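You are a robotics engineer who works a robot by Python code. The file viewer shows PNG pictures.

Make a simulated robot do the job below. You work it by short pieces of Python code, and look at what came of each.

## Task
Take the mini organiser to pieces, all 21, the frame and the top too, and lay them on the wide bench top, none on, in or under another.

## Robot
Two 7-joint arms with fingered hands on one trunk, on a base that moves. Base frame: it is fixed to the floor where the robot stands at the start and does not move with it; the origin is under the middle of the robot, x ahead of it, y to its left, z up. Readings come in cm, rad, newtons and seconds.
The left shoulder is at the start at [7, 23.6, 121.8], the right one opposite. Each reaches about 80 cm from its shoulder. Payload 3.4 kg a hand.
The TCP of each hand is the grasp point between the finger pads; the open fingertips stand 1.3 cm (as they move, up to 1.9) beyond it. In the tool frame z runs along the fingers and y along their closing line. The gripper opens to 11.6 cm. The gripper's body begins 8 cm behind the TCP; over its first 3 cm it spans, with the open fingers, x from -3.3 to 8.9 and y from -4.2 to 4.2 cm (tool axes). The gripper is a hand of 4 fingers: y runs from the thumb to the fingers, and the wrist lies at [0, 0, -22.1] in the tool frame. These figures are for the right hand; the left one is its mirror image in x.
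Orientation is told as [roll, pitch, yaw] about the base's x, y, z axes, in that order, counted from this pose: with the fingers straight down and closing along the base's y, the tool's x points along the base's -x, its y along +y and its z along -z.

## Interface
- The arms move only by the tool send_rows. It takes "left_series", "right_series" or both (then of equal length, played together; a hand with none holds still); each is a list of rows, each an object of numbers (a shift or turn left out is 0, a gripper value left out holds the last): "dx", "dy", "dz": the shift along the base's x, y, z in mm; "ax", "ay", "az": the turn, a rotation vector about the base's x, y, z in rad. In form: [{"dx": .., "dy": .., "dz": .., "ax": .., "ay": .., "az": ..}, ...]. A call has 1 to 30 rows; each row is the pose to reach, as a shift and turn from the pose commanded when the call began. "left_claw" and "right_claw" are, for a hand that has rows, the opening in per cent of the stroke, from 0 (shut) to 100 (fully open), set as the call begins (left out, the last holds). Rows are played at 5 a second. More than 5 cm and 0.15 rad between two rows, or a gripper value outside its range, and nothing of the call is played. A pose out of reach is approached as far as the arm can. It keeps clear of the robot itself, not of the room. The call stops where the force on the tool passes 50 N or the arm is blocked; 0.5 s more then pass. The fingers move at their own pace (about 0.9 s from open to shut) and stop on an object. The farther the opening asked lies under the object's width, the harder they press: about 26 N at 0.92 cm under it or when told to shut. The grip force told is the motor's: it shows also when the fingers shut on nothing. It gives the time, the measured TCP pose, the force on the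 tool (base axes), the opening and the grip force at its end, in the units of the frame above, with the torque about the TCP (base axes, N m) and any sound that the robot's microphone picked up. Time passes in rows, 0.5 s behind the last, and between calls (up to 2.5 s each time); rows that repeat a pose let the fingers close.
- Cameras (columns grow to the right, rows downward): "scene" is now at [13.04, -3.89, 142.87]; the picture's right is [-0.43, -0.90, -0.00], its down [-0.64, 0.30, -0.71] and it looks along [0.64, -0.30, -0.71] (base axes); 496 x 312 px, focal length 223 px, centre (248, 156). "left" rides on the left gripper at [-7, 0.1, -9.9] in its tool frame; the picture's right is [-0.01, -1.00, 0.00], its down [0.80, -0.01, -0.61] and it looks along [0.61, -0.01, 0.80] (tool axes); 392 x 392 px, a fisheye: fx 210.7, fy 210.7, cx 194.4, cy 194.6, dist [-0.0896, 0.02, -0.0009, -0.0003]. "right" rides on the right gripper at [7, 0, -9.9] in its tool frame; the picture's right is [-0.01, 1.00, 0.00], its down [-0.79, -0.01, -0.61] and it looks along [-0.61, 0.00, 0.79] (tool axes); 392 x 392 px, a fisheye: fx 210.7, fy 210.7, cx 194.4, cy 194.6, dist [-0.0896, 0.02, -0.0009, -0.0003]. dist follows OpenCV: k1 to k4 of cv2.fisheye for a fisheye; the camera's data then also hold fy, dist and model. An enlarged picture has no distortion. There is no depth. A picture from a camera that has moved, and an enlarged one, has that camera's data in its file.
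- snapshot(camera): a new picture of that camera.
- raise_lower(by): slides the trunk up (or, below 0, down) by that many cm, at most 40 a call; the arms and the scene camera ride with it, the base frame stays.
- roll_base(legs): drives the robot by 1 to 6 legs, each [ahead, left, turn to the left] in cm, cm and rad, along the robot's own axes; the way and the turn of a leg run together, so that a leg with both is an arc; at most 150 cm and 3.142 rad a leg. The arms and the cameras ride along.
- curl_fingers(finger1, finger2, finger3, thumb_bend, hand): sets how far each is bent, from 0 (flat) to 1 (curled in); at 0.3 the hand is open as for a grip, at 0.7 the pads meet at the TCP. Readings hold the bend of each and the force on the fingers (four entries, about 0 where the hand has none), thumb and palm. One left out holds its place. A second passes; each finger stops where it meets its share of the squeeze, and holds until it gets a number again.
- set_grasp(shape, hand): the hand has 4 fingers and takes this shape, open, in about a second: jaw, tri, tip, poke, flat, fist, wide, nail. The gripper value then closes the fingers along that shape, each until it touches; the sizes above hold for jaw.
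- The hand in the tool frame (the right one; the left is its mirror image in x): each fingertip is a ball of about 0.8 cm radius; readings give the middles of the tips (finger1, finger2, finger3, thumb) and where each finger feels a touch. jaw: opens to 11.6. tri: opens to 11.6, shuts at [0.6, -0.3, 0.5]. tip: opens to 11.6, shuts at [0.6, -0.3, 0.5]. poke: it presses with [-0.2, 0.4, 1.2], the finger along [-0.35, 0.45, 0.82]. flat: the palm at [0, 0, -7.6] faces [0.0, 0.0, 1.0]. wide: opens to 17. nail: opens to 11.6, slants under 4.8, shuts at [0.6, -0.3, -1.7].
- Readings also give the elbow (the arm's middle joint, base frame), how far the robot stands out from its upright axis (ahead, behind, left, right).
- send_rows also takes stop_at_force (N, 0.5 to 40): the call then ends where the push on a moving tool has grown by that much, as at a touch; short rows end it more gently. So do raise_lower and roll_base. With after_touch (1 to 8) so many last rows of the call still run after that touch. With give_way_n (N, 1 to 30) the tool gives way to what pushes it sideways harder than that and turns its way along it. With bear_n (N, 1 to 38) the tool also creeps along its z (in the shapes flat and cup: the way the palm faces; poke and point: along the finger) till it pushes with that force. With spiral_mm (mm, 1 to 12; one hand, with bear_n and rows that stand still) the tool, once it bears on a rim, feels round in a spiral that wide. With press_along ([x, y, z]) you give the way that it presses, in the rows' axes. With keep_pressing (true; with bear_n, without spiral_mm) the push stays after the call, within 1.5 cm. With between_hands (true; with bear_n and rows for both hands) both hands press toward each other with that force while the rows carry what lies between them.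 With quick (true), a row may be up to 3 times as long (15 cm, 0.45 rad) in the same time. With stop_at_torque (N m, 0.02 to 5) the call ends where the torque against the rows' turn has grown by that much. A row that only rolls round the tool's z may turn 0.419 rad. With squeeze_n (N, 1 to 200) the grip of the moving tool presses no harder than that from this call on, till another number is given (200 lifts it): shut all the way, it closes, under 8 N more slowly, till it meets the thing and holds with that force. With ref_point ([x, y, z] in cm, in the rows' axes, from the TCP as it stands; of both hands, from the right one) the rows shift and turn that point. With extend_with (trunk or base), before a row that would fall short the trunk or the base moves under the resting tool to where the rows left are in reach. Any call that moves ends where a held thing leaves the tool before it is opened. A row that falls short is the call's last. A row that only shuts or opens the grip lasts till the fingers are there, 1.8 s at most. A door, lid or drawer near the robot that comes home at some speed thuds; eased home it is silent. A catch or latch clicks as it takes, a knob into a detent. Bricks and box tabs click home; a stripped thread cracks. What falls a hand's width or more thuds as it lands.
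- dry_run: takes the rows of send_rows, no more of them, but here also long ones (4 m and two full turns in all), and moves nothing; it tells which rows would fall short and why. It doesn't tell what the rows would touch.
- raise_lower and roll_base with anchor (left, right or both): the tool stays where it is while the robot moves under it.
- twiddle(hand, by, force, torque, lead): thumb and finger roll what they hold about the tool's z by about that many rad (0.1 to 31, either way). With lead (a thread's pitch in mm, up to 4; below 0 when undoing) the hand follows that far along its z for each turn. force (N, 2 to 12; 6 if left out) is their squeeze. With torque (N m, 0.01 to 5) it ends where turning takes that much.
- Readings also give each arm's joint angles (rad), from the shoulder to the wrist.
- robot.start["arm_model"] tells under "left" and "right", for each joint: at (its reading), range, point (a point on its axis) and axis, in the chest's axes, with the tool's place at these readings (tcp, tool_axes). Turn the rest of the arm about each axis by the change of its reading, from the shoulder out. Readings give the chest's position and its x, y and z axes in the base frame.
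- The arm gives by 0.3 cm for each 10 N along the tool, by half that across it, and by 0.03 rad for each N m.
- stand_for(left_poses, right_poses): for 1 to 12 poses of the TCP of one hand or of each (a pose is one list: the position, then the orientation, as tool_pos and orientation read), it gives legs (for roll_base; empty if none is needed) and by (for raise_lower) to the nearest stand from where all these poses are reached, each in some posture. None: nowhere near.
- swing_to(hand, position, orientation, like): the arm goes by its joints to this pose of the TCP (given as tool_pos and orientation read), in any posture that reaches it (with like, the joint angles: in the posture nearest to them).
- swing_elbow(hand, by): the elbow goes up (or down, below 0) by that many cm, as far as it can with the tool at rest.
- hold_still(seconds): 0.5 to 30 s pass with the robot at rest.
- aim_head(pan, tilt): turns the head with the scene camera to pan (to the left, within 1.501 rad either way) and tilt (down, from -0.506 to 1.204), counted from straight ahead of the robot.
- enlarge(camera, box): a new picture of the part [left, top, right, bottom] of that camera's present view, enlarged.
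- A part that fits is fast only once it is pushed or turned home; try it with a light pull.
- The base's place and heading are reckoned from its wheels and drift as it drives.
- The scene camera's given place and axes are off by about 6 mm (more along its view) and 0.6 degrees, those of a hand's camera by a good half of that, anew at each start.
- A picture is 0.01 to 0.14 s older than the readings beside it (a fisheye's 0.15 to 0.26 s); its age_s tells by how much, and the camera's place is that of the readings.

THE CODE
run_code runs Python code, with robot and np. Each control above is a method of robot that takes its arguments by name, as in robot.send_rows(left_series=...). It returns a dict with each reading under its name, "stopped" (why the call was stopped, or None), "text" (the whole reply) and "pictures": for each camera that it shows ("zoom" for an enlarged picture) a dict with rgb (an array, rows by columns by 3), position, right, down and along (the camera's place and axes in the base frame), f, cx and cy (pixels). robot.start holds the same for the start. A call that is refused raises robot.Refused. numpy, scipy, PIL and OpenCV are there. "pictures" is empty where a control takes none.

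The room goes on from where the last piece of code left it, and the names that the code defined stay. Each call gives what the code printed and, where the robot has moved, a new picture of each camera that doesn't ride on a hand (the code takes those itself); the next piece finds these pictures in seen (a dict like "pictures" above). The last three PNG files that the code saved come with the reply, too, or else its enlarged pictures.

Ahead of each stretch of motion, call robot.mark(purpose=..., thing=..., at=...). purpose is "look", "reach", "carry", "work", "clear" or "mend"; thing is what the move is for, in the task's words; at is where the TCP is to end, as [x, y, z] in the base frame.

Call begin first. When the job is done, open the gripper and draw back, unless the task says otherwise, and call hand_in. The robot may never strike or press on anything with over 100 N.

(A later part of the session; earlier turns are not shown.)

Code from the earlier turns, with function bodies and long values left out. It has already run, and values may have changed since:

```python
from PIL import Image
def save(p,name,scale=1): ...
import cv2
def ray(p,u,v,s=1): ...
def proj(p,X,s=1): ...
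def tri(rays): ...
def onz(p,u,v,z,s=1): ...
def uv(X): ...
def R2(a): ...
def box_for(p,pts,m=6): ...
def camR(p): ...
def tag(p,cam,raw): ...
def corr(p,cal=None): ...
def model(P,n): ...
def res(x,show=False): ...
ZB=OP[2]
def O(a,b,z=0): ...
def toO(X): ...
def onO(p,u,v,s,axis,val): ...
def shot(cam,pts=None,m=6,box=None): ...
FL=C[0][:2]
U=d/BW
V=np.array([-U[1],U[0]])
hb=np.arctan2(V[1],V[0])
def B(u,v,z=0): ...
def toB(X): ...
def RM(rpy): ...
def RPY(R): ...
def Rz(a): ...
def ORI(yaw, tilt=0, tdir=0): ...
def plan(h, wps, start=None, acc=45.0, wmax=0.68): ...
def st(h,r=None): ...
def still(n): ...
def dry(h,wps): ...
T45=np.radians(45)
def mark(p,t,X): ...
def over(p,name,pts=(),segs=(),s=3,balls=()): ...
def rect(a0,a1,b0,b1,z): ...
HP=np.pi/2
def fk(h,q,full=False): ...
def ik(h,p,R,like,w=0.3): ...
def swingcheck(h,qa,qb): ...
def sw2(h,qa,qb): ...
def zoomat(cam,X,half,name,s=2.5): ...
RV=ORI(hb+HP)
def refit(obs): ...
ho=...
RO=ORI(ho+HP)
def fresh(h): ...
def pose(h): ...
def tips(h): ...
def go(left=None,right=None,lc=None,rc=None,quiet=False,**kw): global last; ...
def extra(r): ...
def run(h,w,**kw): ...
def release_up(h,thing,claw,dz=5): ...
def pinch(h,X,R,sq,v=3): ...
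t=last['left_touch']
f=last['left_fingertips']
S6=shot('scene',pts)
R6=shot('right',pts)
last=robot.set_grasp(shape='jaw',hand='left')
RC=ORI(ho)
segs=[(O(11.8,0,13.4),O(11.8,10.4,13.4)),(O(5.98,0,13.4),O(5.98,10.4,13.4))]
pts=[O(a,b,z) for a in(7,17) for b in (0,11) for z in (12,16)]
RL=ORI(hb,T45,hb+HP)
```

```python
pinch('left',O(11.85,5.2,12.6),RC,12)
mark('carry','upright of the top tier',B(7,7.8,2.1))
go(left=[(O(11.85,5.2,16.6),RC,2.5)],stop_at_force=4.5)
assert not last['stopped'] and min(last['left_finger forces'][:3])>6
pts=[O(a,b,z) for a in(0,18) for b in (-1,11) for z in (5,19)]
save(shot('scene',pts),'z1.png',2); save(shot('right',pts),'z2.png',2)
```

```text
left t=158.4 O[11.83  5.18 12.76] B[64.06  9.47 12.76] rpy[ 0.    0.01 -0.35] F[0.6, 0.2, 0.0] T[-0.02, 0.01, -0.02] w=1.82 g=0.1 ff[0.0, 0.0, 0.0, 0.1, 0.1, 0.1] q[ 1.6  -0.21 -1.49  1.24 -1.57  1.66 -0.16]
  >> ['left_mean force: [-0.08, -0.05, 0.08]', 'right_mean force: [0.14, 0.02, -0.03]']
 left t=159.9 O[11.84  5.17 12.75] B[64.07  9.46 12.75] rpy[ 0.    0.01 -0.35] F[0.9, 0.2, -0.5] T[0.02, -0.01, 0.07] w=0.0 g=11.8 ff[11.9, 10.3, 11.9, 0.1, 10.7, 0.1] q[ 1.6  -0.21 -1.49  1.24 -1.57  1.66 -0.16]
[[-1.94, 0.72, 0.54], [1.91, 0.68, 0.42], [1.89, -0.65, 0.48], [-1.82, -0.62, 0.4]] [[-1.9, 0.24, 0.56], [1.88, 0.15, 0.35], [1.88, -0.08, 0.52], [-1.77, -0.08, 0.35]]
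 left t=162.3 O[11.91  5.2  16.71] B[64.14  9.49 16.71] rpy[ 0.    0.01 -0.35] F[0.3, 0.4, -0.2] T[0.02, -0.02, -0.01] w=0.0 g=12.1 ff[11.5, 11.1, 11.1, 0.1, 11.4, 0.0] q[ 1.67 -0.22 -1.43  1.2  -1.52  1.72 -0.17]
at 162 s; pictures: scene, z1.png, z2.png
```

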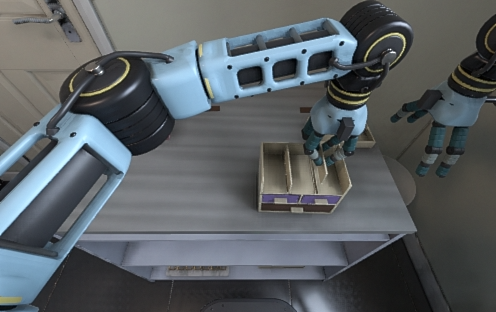

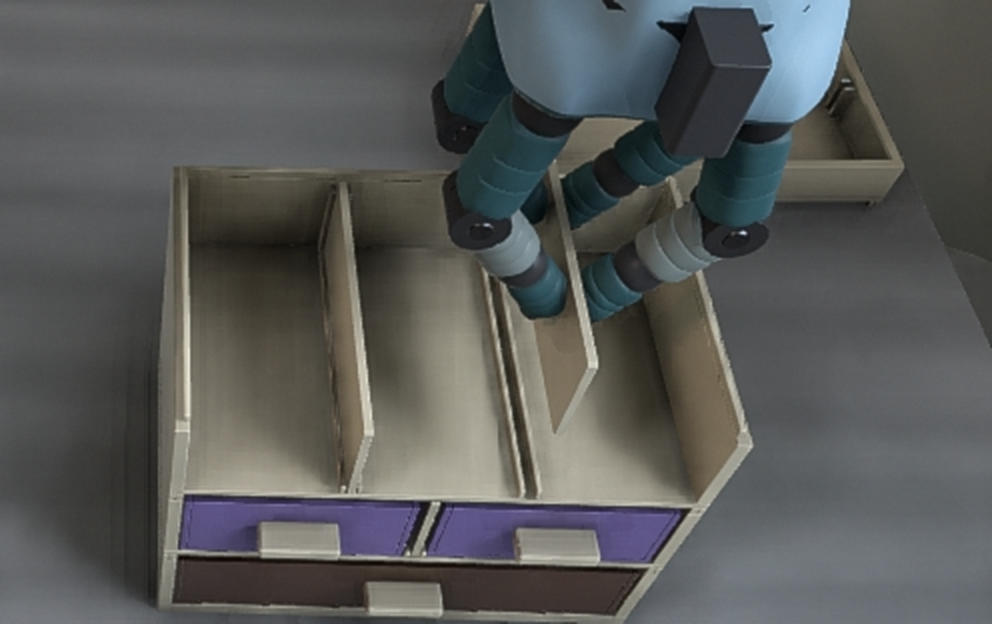

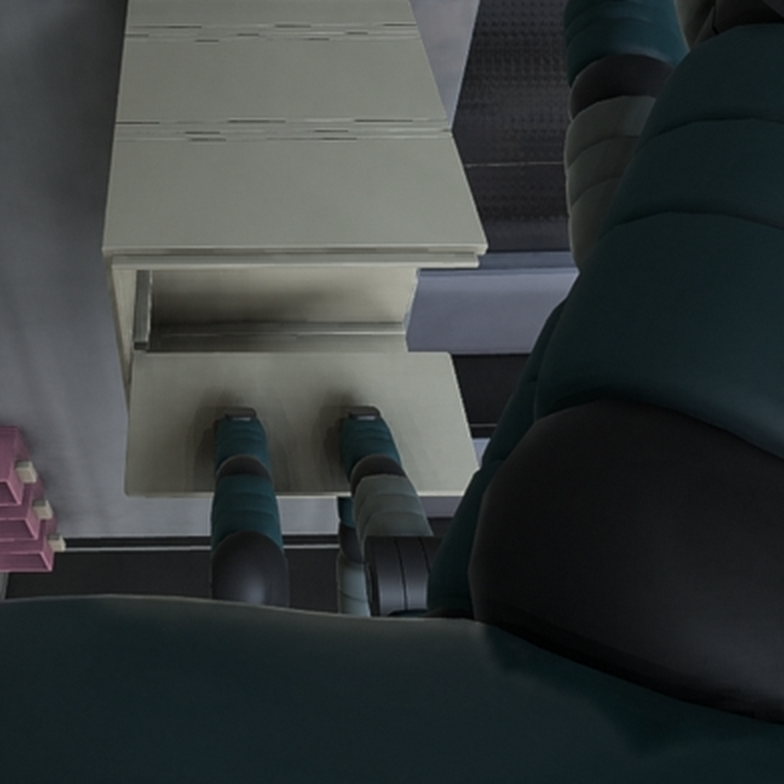

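```python
def slide_off(h,thing,claw=14):
    p,R=pose(h); mark('clear',thing,p-R[:,2]*5)
    go(**{h:[(p+[0,0,0.15]-R[:,2]*2.0,None,3),(p-R[:,2]*5,None,10)],h[0]+'c':claw},quiet=True)
run('left',[(O(11.85,5.2,20),RC,12,1.5),(O(-5,5,19),RC,23,6),(B(9,8.2,7),RL,23,3),(B(7.5,8.2,2.2),RL,7)])
save(shot('left'),'z1.png',2)
slide_off('left','upright of the top tier')
mark('reach','second upright of the top tier',O(6.0,5.2,12.6))
run('left',[(O(-12,5,18),RC,23,8),(O(6.0,5.2,18.5),RC,23,2.5),(O(6.0,5.2,15.2),RC,8)])
pts=[O(a,b,z) for a in(1,11) for b in (0,11) for z in (12,16)]
over(shot('left',pts),'z2.png',segs=segs,balls=tips('left'),s=2)
```

```text
left t=166.9 O[-44.69   1.55   2.31] B[7.44 8.11 2.31] rpy[ 0.79  0.   -0.31] F[0.7, 0.4, -0.3] T[-0.01, 0.01, -0.03] w=0.0 g=11.5 ff[11.2, 11.1, 11.0, 0.0, 11.4, 0.0] q[ 1.72  1.12 -2.19  2.07 -2.18  1.79 -0.54]
 left t=172.9 O[ 6.19  5.15 15.23] B[58.42  9.67 15.23] rpy[ 0.   -0.   -0.36] F[0.5, 0.1, 0.0] T[0.0, 0.06, -0.01] w=1.71 g=0.1 ff[0.1, 0.0, 0.0, 0.1, 0.1, 0.0] q[ 1.79  0.02 -1.6   1.48 -1.35  1.56 -0.15]
at 173 s; pictures: scene, z1.png, z2.png
```

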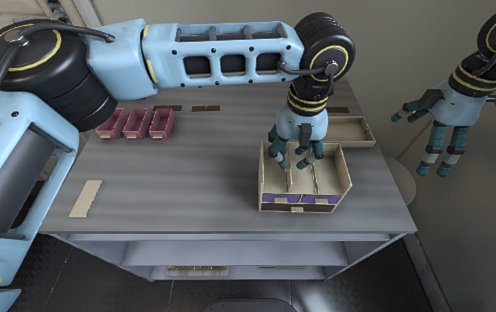

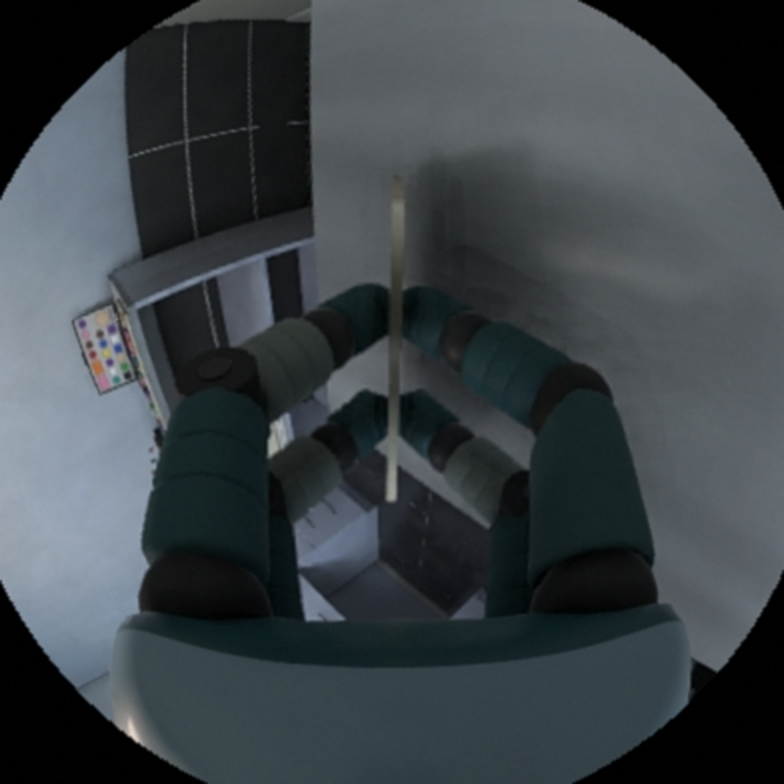

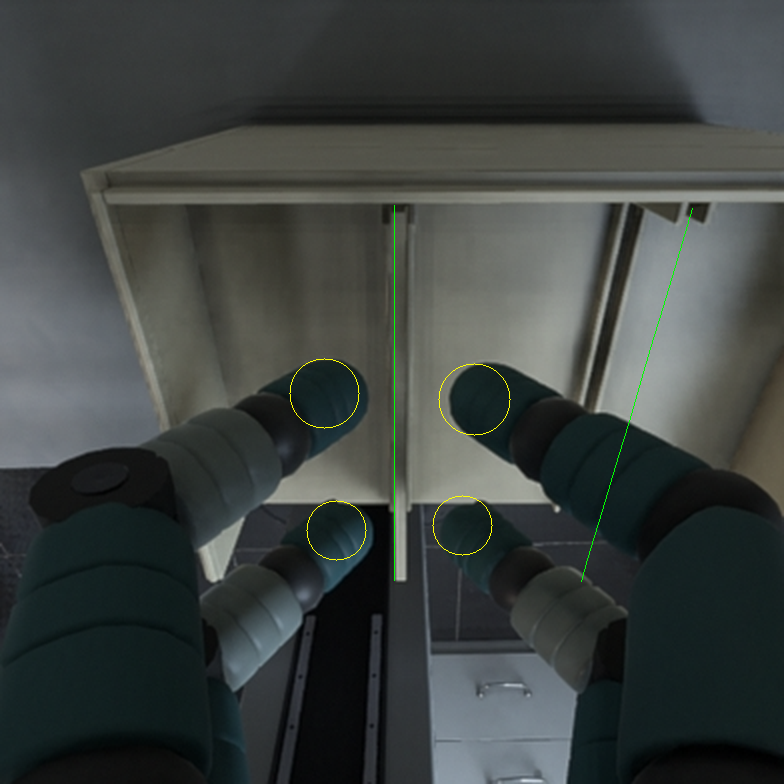

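```python
def topview(name,p=None,z=-0.2,k=14,u0=-3,u1=92,v0=-3,v1=62,grid=True):
    p=p or shot('scene'); uu,vv=np.meshgrid(np.arange(u0,u1,1/k),np.arange(v1,v0,-1/k))
    X=np.c_[FL+uu.reshape(-1,1)*U+vv.reshape(-1,1)*V,np.full(uu.size,ZB+z)]
    m=proj(corr(p),X).reshape(uu.shape+(2,)).astype(np.float32)
    im=cv2.remap(np.asarray(p['rgb']).astype(np.uint8),m[...,0],m[...,1],cv2.INTER_CUBIC)
    if grid:
        for u in range(0,90,10):
            for v in range(0,61,10):
                c=(int((u-u0)*k),int((v1-v)*k)); cv2.drawMarker(im,c,(0,255,0),cv2.MARKER_CROSS,8,1)
                if v==0 or u==0: cv2.putText(im,f'{u},{v}',(c[0]+3,c[1]-3),0,0.45,(0,255,0),1)
    Image.fromarray(im).save(name)
topview('z1.png')
pinch('left',O(5.95,5.2,12.6),RC,12)
mark('carry','second upright of the top tier',B(14,8.2,2.2))
go(left=[(O(5.95,5.2,16.6),RC,2.5)],stop_at_force=4.5)
assert not last['stopped'] and min(last['left_finger forces'][:3])>6
run('left',[(O(5.95,5.2,20),RC,12,1.5),(O(-8,5,19),RC,23,6),(B(15.5,8.2,7),RL,23,3),(B(14.2,8.2,2.15),RL,7)])
save(shot('left'),'z2.png',2)
```

```text
left t=174.6 O[ 6.18  5.19 12.61] B[58.42  9.71 12.61] rpy[ 0.    0.   -0.36] F[-0.1, 0.3, -0.2] T[0.0, -0.01, 0.01] w=1.71 g=0.1 ff[0.0, 0.0, 0.1, 0.0, 0.0, 0.0] q[ 1.75  0.02 -1.64  1.5  -1.39  1.52 -0.15]
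  >> ['left_mean force: [-0.01, 0.2, 0.26]', 'right_mean force: [0.17, 0.03, 0.08]']
 left t=176.1 O[ 6.16  5.19 12.56] B[58.39  9.71 12.56] rpy[ 0.   -0.   -0.36] F[-0.5, 0.1, -0.1] T[-0.03, -0.01, 0.03] w=0.02 g=11.7 ff[11.5, 10.0, 10.3, 0.0, 10.5, 0.1] q[ 1.75  0.02 -1.64  1.5  -1.39  1.51 -0.15]
[[-1.84, 0.88, 0.6], [1.86, 0.67, 0.44], [1.96, -0.62, 0.6], [-1.75, -0.64, 0.38]] [[-1.92, 0.24, 0.49], [1.96, 0.2, 0.44], [1.83, -0.09, 0.46], [-1.82, -0.18, 0.37]]
 left t=179.1 O[ 6.03  5.27 16.68] B[58.27  9.8  16.68] rpy[ 0.    0.   -0.36] F[-0.4, -0.8, -0.9] T[-0.02, -0.01, 0.0] w=0.02 g=12.0 ff[11.5, 10.9, 10.8, 0.0, 11.3, 0.0] q[ 1.81  0.02 -1.58  1.47 -1.34  1.59 -0.16]
 left t=183.9 O[-37.94   1.81   2.25] B[14.19  8.09  2.25] rpy[ 0.78  0.   -0.31] F[0.2, 0.1, 0.4] T[0.01, -0.02, -0.01] w=0.02 g=12.2 ff[11.1, 10.9, 10.6, 0.0, 11.4, 0.0] q[ 1.76  0.87 -2.25  2.06 -1.99  1.78 -0.33]
at 184 s; pictures: scene, z1.png, z2.png
```

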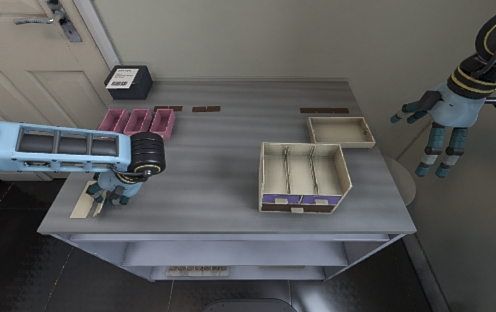

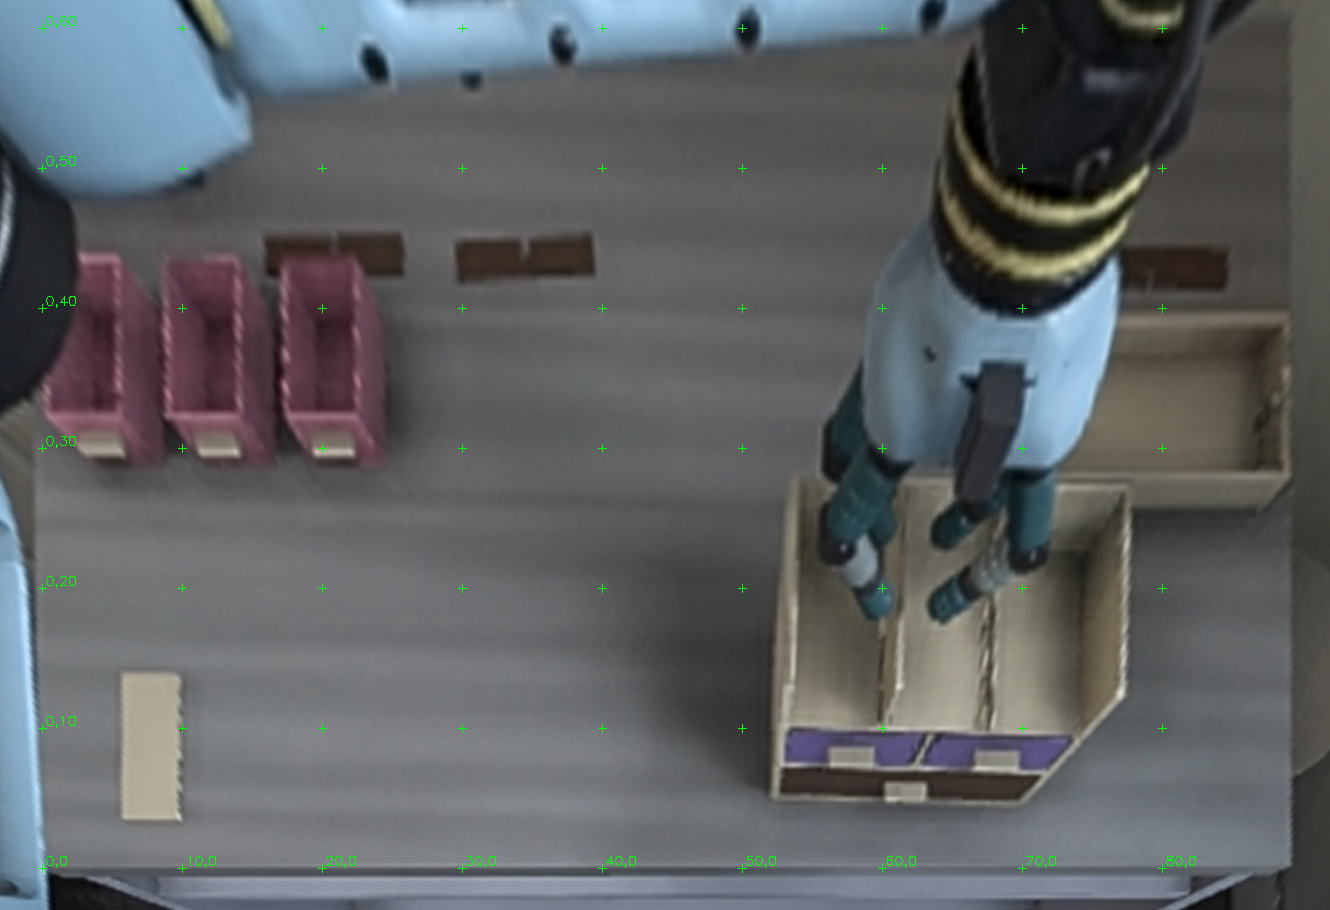

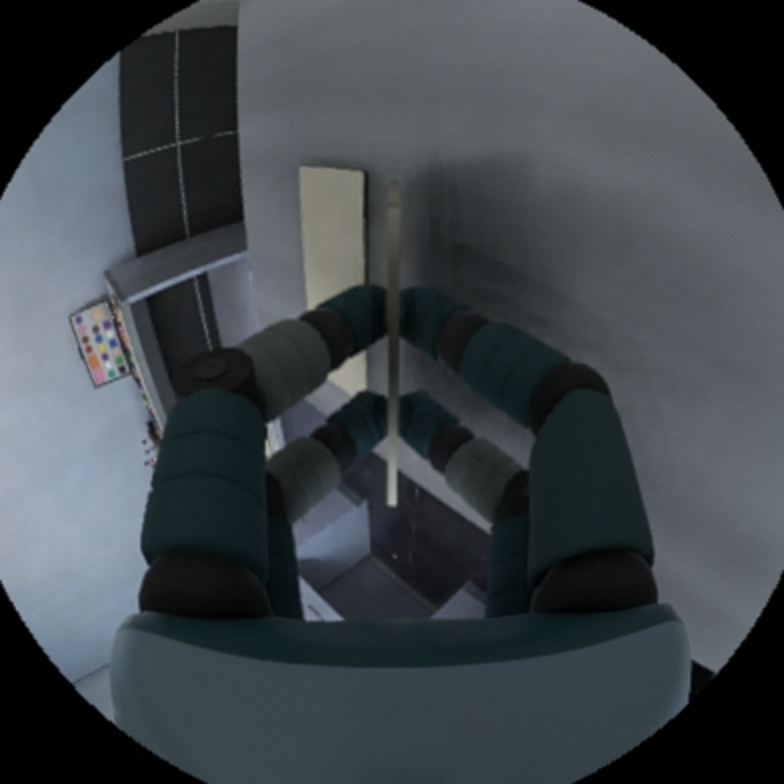

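```python
slide_off('left','second upright of the top tier')
RH=ORI(ho-HP,np.radians(70),ho-HP); print(RH)
mark('reach','frame (lower tiers, to hold them)',O(1.1,5.45,5.3))
w=[(B(28,9,14),ORI(ho-0.6,0.2,ho-HP),23,6),(O(-7,5.45,8),RH,23)]
rows=plan('left',w); print(len(rows),robot.dry_run(left_series=rows)['text'])
dry('left',[(w[0][0],w[0][1]),(w[1][0],RH),(O(1.1,5.45,5.3),RH)])
RH2=ORI(ho+HP,np.radians(60),ho-HP)
dry('left',[(B(28,9,14),ORI(ho+0.6,0.2,ho-HP)),(O(-7,5.45,9),RH2),(O(1.1,5.45,5.3),RH2)])
for R_ in (RH,RH2):
    q,e=ik('left',O(1.1,5.45,5.3),R_,np.array([1.4,0.6,-1.5,1.6,-1,1,0])); print(q,e,[toB(x) for x in fk('left',q,True)[2][3:6]])
```

```text
[[ 0.12  0.94 -0.33]
 [ 0.32 -0.35 -0.88]
 [-0.94  0.   -0.34]]
21 every row is in reach
left fingertips at the last pose, as now bent (base frame): [[62.8, -42.1, 89.4], [63.3, -40.8, 85.8], [60.3, -39.7, 85.8], [59.9, -40.8, 89.3]]
left every row is in reach
left fingertips at the last pose, as now bent (base frame): [[60.0, -49.7, 86.7], [60.5, -48.4, 83.1], [57.4, -47.3, 83.1], [57.0, -48.4, 86.6]]
left every row is in reach
left fingertips at the last pose, as now bent (base frame): [[57.6, -47.0, 83.2], [56.9, -48.7, 86.5], [59.9, -49.9, 86.5], [60.6, -48.1, 83.3]]
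[ 0.66  0.73 -1.07  1.83 -1.18  0.74 -2.75] 0.009602461586301734 [array([ 9.5 , -8.83, 14.95]), array([15.95, -1.25, 13.08]), array([32.56, 11.01, 12.88])]
[ 1.26  0.78 -1.7   1.89 -0.98  0.5   0.49] 0.003430983966707321 [array([ 8.5 , -3.21, 24.73]), array([15.84,  2.95, 21.45]), array([34.19, 10.94, 16.37])]
at 186 s; pictures: scene
```

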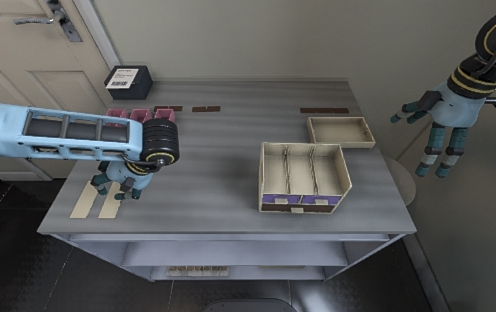

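```python
RH=ORI(ho+HP,np.radians(62),ho-HP)
mark('reach','frame (lower tiers, to hold them)',O(1.0,5.45,5.35))
run('left',[(B(28,9,12),ORI(ho+0.6,0.1,ho-HP),23,6),(O(-5,5.45,8.0),RH,23)])
last=robot.set_grasp(shape='wide',hand='left'); extra(last)
print(toB(np.array(last['left_elbow'])))
segs=rect(0,17.86,0,10.9,13.3)+rect(0,17.86,0,10.9,-0.3)+[(O(0,0,-.3),O(0,0,13.3)),(O(0,10.9,-.3),O(0,10.9,13.3))]
over(shot('left'),'z1.png',segs=segs,balls=tips('left'),s=2.5)
pts=[O(a,b,z) for a in(-16,8) for b in (-4,14) for z in (0,14)]
over(shot('scene',pts),'z2.png',segs=segs,balls=tips('left'),s=2.5)
```

```text
left t=190.1 O[-5.07  5.48  8.05] B[47.18 10.45  8.05] rpy[0.   1.08 1.22] F[-0.6, 0.7, -0.3] T[-0.01, 0.03, 0.0] w=1.71 g=0.0 ff[0.0, 0.1, 0.0, 0.0, 0.1, 0.1] q[ 1.35  1.   -1.72  1.97 -0.74  0.6   0.27]
[ 4.54 -6.78 26.74]
at 191 s; pictures: scene, z1.png, z2.png
```

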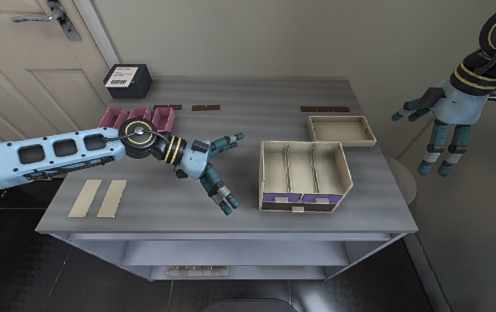

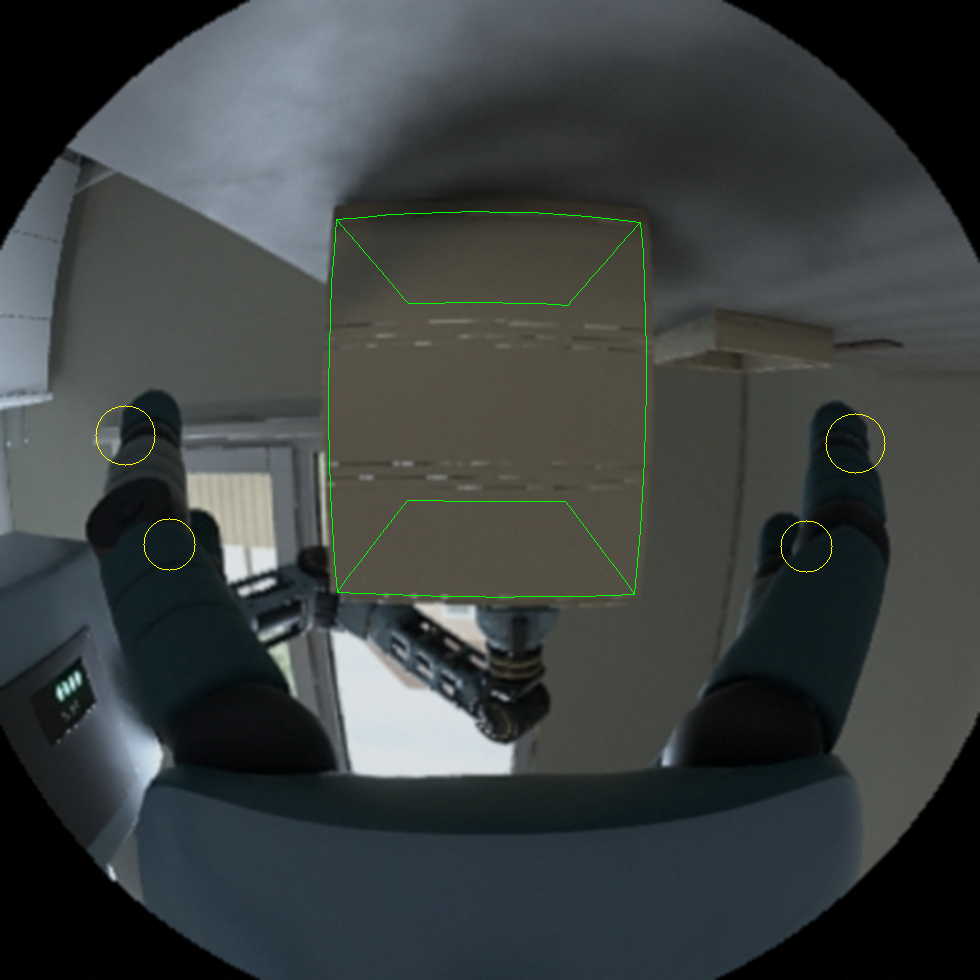

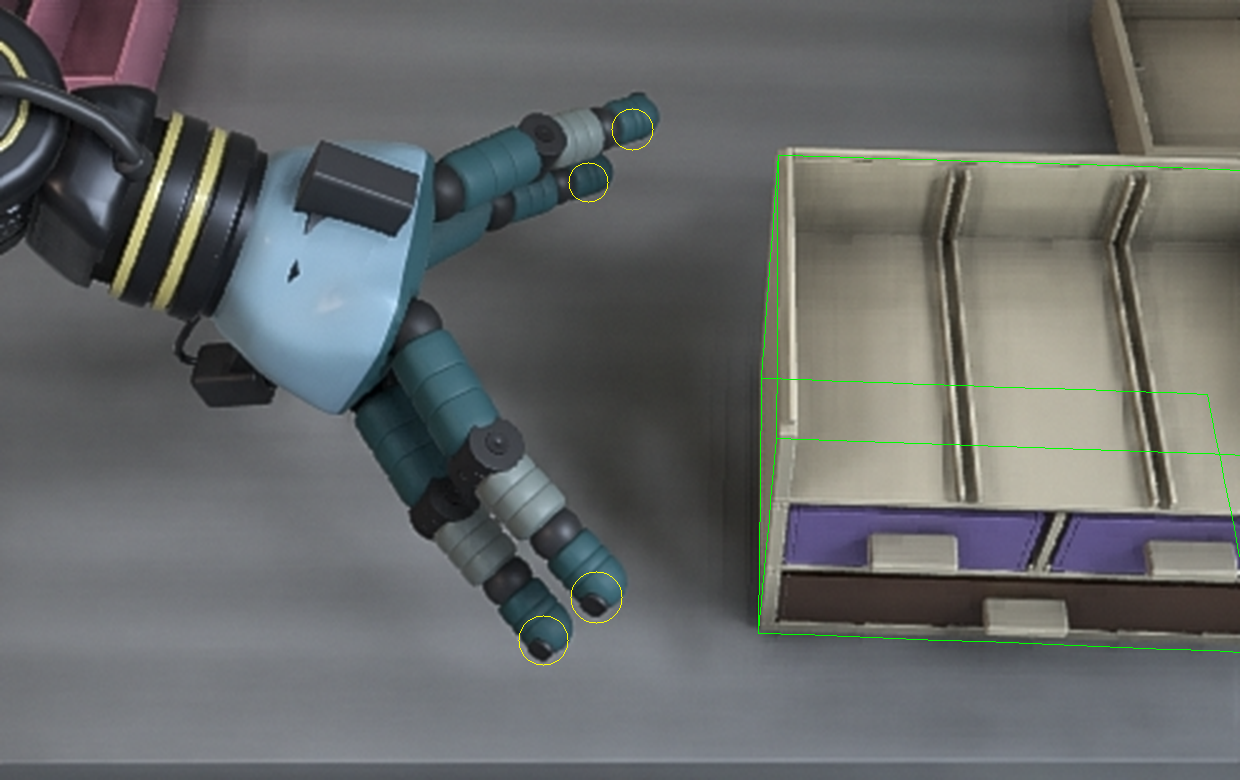

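```python
go(left=[(O(-2.2,5.5,6.5),RH,8)],lc=78,quiet=True)
go(left=[(O(0.8,5.5,5.3),RH,3)],stop_at_force=3)
assert not last['stopped']
go(left=still(2),lc=0,squeeze_n=16)
print([toO(t) for t in tips('left')],last.get('left_touch'))
mark('reach','top tier of the frame',O(5.98,10.65,11.75))
run('right',[(O(10,10.65,19),RO,23,3),(O(6.0,10.65,18),RO,15,1.5),(O(6.0,10.65,15.6),RO,8)],rc=12)
print([toO(t) for t in tips('right')])
pts=[O(a,b,z) for a in(-6,18) for b in (-2,13) for z in (0,17)]
over(shot('scene',pts),'z1.png',segs=segs,balls=list(tips('left'))+list(tips('right')),s=2.5)
pts=[O(a,b,z) for a in(0,14) for b in (6,14) for z in (10,16)]
over(shot('right',pts),'z2.png',segs=segs+[(O(5.98,0,9.6),O(5.98,10.4,9.6))],balls=tips('right'),s=2.5)
```

```text
left t=194.1 O[0.86 5.42 5.36] B[53.11 10.15  5.36] rpy[0.   1.08 1.22] F[1.1, 0.4, 0.2] T[0.01, -0.03, 0.01] w=13.36 g=0.1 ff[0.0, 0.0, 0.0, 0.0, 0.0, 0.1] q[ 1.32  0.8  -1.77  1.9  -0.81  0.46  0.34]
  >> ['left_mean force: [0.06, 0.99, 0.18]', 'right_mean force: [0.0, -0.01, 0.0]']
 left t=195.9 O[0.81 5.42 5.34] B[53.05 10.15  5.34] rpy[0.   1.08 1.22] F[0.3, 2.5, -0.2] T[-0.04, 0.03, -0.11] w=10.82 g=15.8 ff[16.4, 18.4, 20.4, 0.0, 14.9, 0.1] q[ 1.32  0.8  -1.77  1.9  -0.81  0.47  0.34]
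[array([ 0.32, -0.77,  3.45]), array([ 1.96, -1.26,  6.96]), array([ 2.19, 11.86,  6.84]), array([ 0.44, 11.31,  3.47])] [[-1.75, 5.71, 0.1], [1.85, 5.7, -1.8], [1.9, -5.32, -2.01], [-1.74, -5.27, 0.08]]
 right t=198.5 O[ 5.84 10.7  15.6 ] B[58.3  15.22 15.6 ] rpy[-0.    0.    1.22] F[-0.1, -0.6, -0.5] T[0.01, 0.02, 0.01] w=2.0 g=0.0 ff[0.0, 0.0, 0.0, 0.0, 0.0, 0.0] q[ 1.61  0.55 -1.39  1.73 -1.51  1.76  1.23]
[array([ 7.66,  8.82, 15.26]), array([ 3.93,  8.77, 15.19]), array([ 3.9 , 12.47, 15.22]), array([ 7.68, 12.37, 15.22])]
at 198 s; pictures: scene, z1.png, z2.png
```

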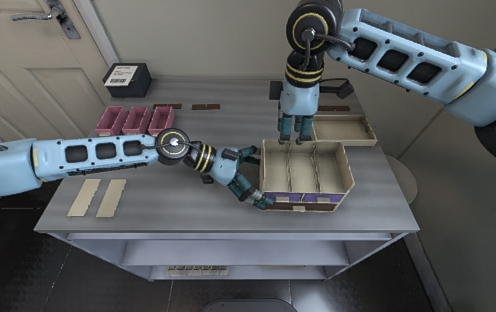

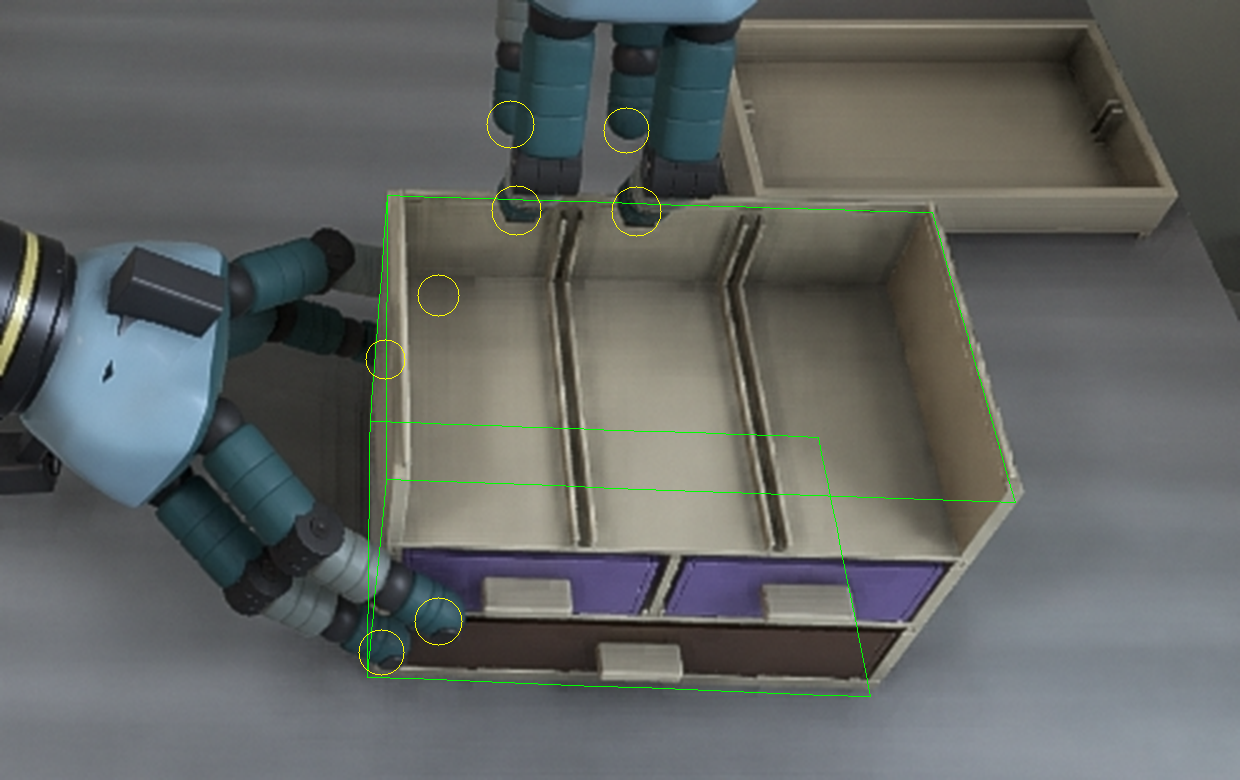

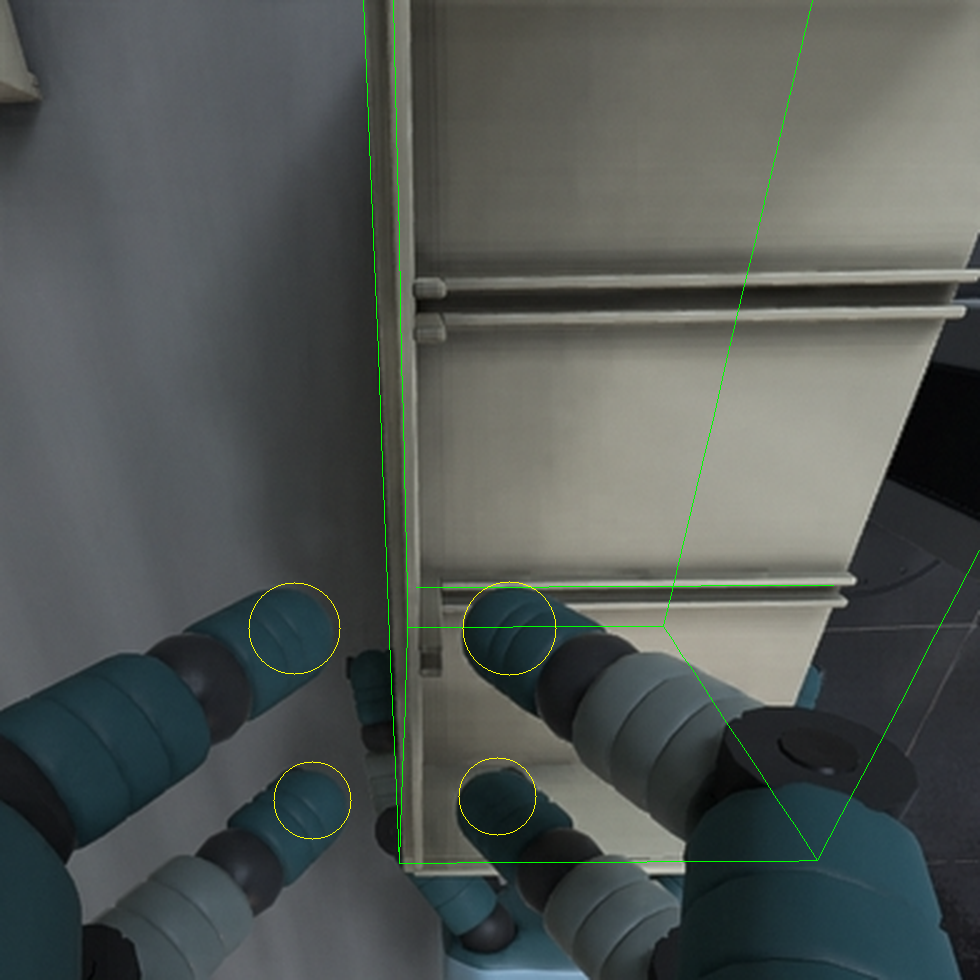

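```python
pinch('right',O(6.05,10.6,11.75),RO,18)
mark('work','top tier of the frame (pull off its snap)',O(6.05,10.6,13.1))
go(right=[(O(6.05,10.6,13.1),RO,1.2)],stop_at_force=20); st('left')
pts=[O(a,b,z) for a in(-6,18) for b in (-2,13) for z in (0,17)]
save(shot('scene',pts),'z1.png',2.5); save(shot('left'),'z2.png',2)
```

```text
right t=200.6 O[ 5.9  10.64 11.69] B[58.35 15.17 11.69] rpy[-0.    0.    1.22] F[0.3, -0.3, -0.3] T[-0.02, 0.03, -0.03] w=2.0 g=0.1 ff[0.1, 0.1, 0.0, 0.0, 0.0, 0.0] q[ 1.54  0.56 -1.44  1.76 -1.58  1.69  1.23]
  >> ['left_mean force: [0.23, 0.32, 0.01]', 'right_mean force: [-0.32, -0.02, 0.24]']
 right t=202.1 O[ 5.88 10.63 11.64] B[58.33 15.16 11.64] rpy[-0.    0.    1.22] F[-0.6, -0.5, 0.7] T[-0.02, 0.02, 0.03] w=0.07 g=18.0 ff[17.7, 15.8, 14.9, 0.0, 18.0, 0.0] q[ 1.54  0.56 -1.44  1.76 -1.58  1.69  1.23]
[[1.84, 0.7, 0.47], [-1.93, 0.77, 0.42], [-1.9, -0.72, 0.43], [1.84, -0.69, 0.41]] [[2.01, 0.22, 0.51], [-1.97, 0.26, 0.38], [-1.96, -0.16, 0.45], [1.87, -0.28, 0.35]]
  >> ['heard: pop']
 right t=204.0 O[ 5.87 10.66 12.98] B[58.32 15.19 12.98] rpy[0.   0.   1.22] F[-3.9, 1.3, -3.9] T[-0.03, 0.0, 0.08] w=0.1 g=17.6 ff[18.1, 18.3, 14.8, 0.1, 16.9, 0.0] q[ 1.56  0.56 -1.43  1.76 -1.56  1.7   1.23]
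 left t=204.0 O[0.84 5.7  5.37] B[53.1  10.43  5.37] rpy[0.   1.08 1.22] F[3.3, -1.6, -0.5] T[-0.04, 0.05, 0.08] w=10.92 g=16.1 ff[16.5, 13.5, 17.2, 0.0, 17.0, 0.1] q[ 1.32  0.8  -1.77  1.89 -0.81  0.46  0.34]
at 204 s; pictures: scene, z1.png, z2.png
```

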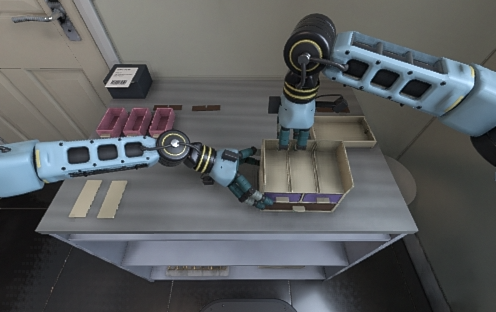

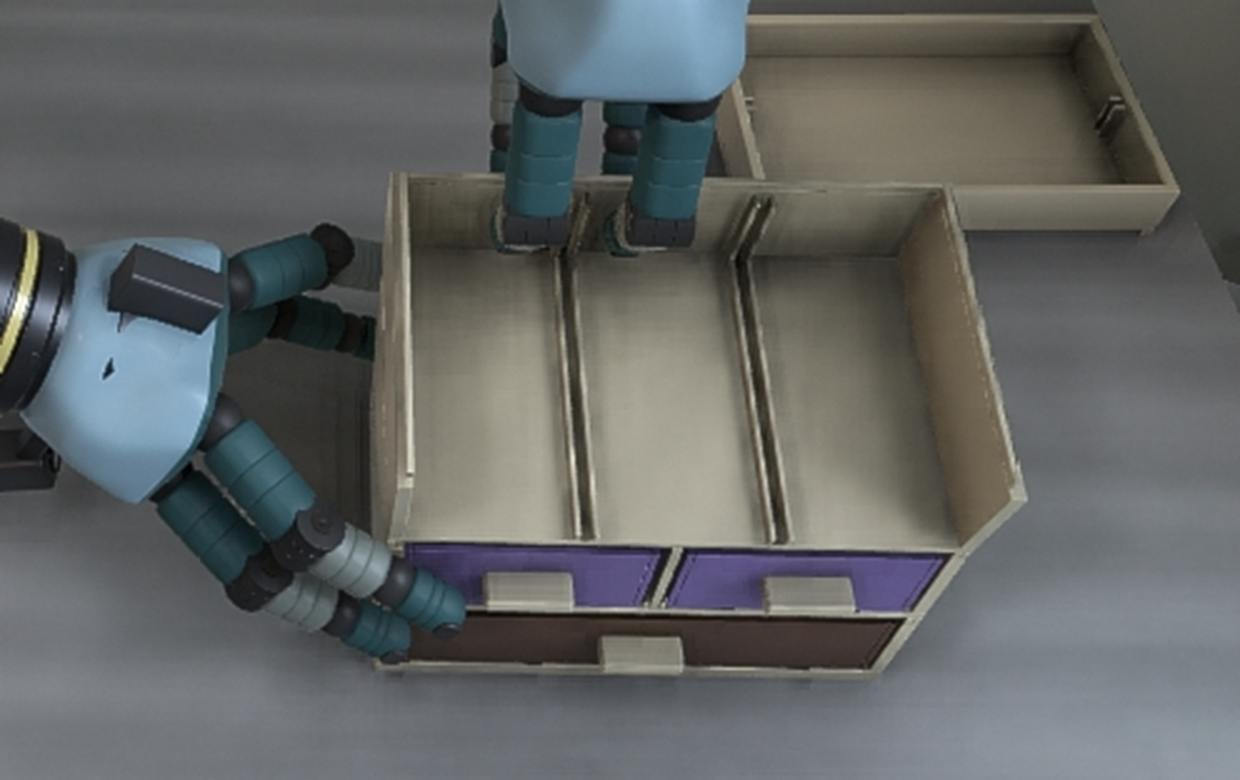

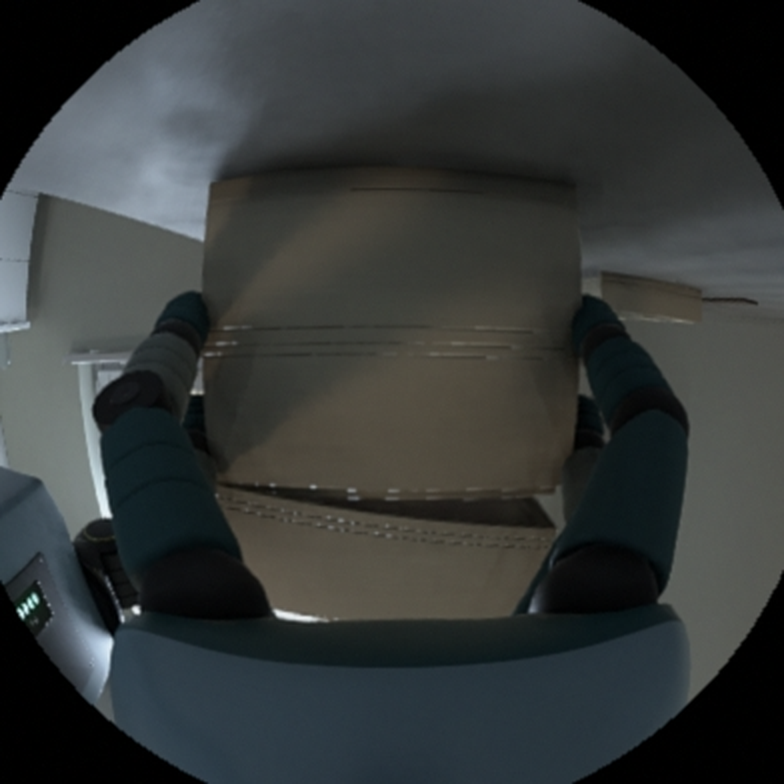

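```python
go(right=[(O(6.05,10.25,13.15),RO,1.0),(O(6.05,10.25,15.0),RO,2.0)],stop_at_force=9); st('left')
print(last['right_fingertips'],last.get('right_touch'))
save(shot('scene',pts),'z1.png',2.5); save(shot('left'),'z2.png',2); save(shot('right'),'z3.png',2)
```

```text
right t=205.9 O[ 5.85 10.22 14.84] B[58.29 14.75 14.84] rpy[-0.   -0.    1.22] F[-0.6, 0.5, -2.0] T[0.02, -0.07, -0.02] w=0.1 g=18.8 ff[17.3, 16.9, 17.1, 0.0, 16.9, 0.1] q[ 1.59  0.56 -1.4   1.76 -1.53  1.74  1.24]
 left t=205.9 O[0.8  5.57 5.32] B[53.06 10.3   5.32] rpy[0.01 1.08 1.22] F[1.7, -0.4, 0.6] T[0.02, 0.01, 0.13] w=10.92 g=15.6 ff[17.1, 13.2, 16.0, 0.0, 17.0, 0.1] q[ 1.32  0.8  -1.77  1.9  -0.82  0.46  0.34]
[[1.98, 0.81, 0.52], [-1.93, 0.77, 0.42], [-1.87, -0.68, 0.4], [1.84, -0.69, 0.41]] [[1.86, 0.26, 0.38], [-1.95, 0.3, 0.42], [-1.99, -0.16, 0.43], [1.98, -0.2, 0.47]]
at 206 s; pictures: scene, z1.png, z2.png, z3.png
```

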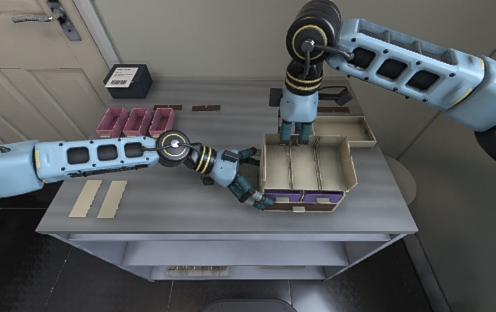

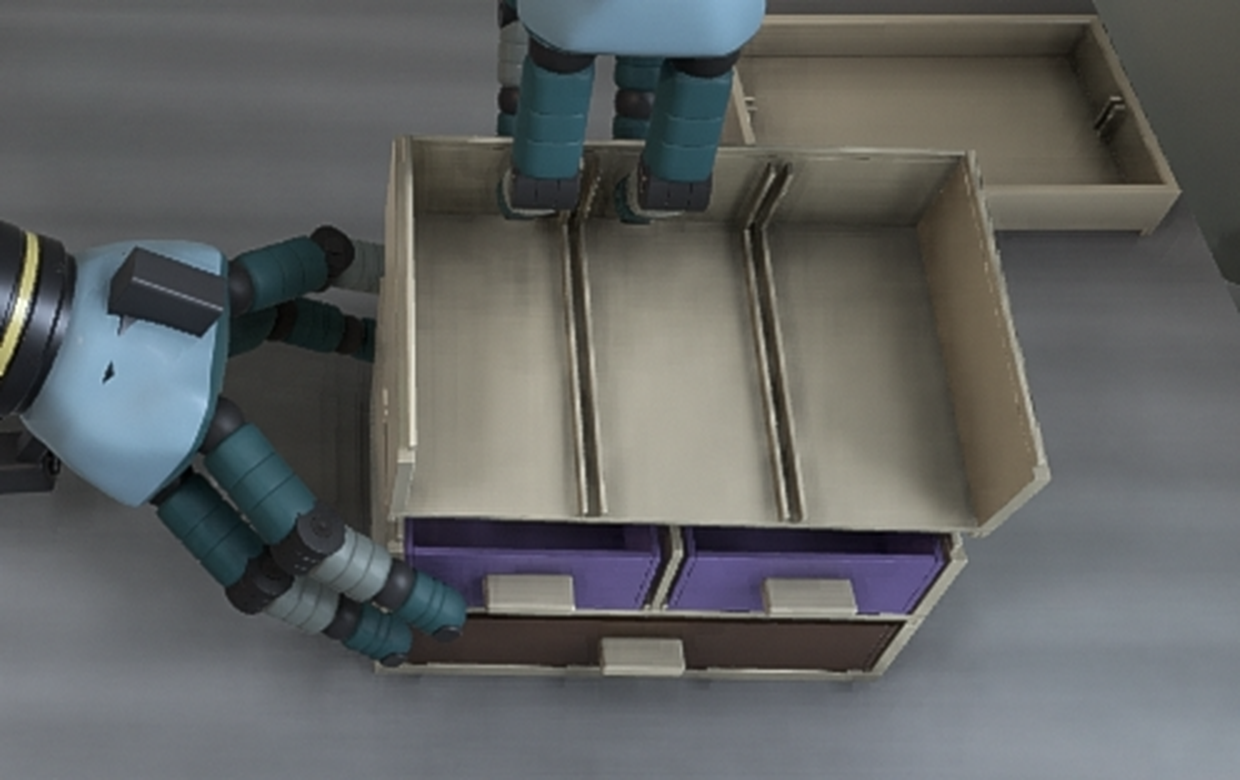

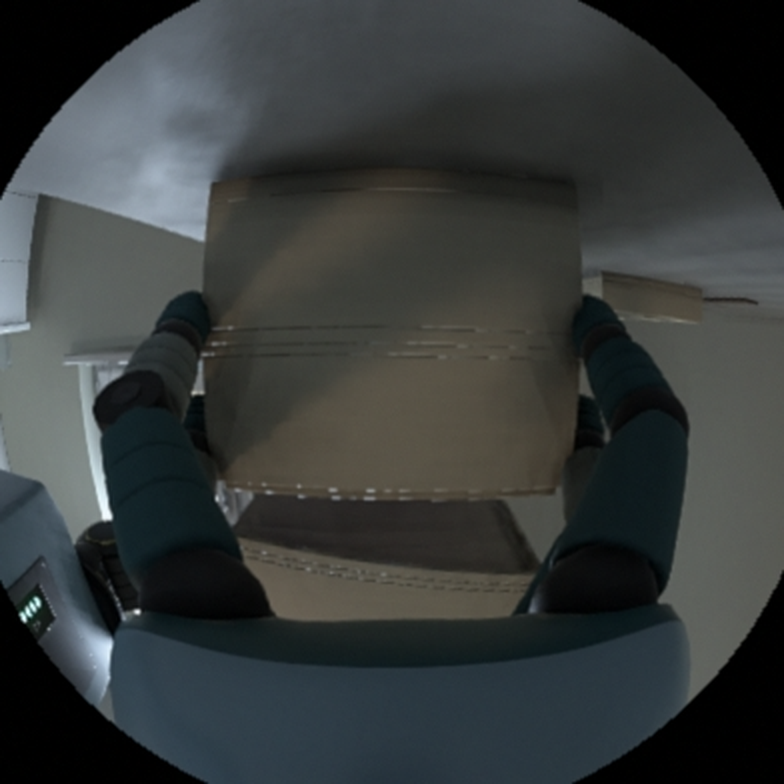

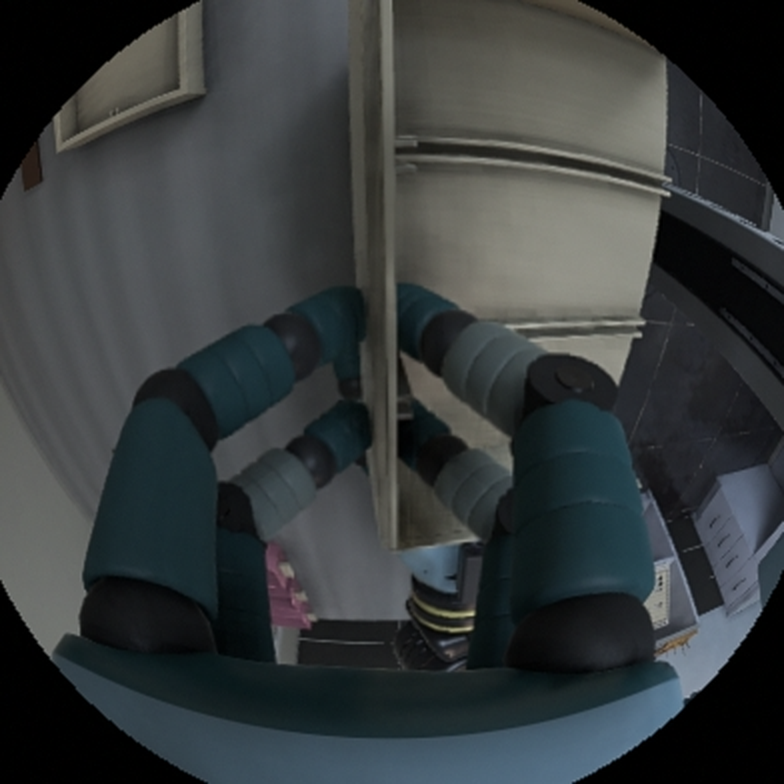

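```python
RT=ORI(hb,0.11,hb+HP)
mark('carry','top tier of the frame',B(85.6,15,2.5))
run('right',[(O(6.5,10.2,18.5),RO,10,1.5),(B(72,15,18.5),ORI(hb+0.9),20,5),(B(85.6,15,16),RT,20,4),(B(85.6,15,4.0),RT,10)])
pts=[B(u,v,z) for u in(66,90) for v in (0,26) for z in (0,8)]
save(shot('scene',pts),'z1.png',2); save(shot('right'),'z2.png',2)
```

```text
right t=211.3 O[33.15 11.75  3.92] B[85.62 15.18  3.92] rpy[ 0.11  0.   -0.32] F[0.5, -0.9, -1.7] T[-0.04, -0.05, 0.03] w=0.06 g=18.3 ff[17.3, 17.6, 17.9, 0.0, 16.9, 0.0] q[ 1.37  1.29 -1.49  1.75 -1.55  1.42  2.02]
at 211 s; pictures: scene, z1.png, z2.png
```

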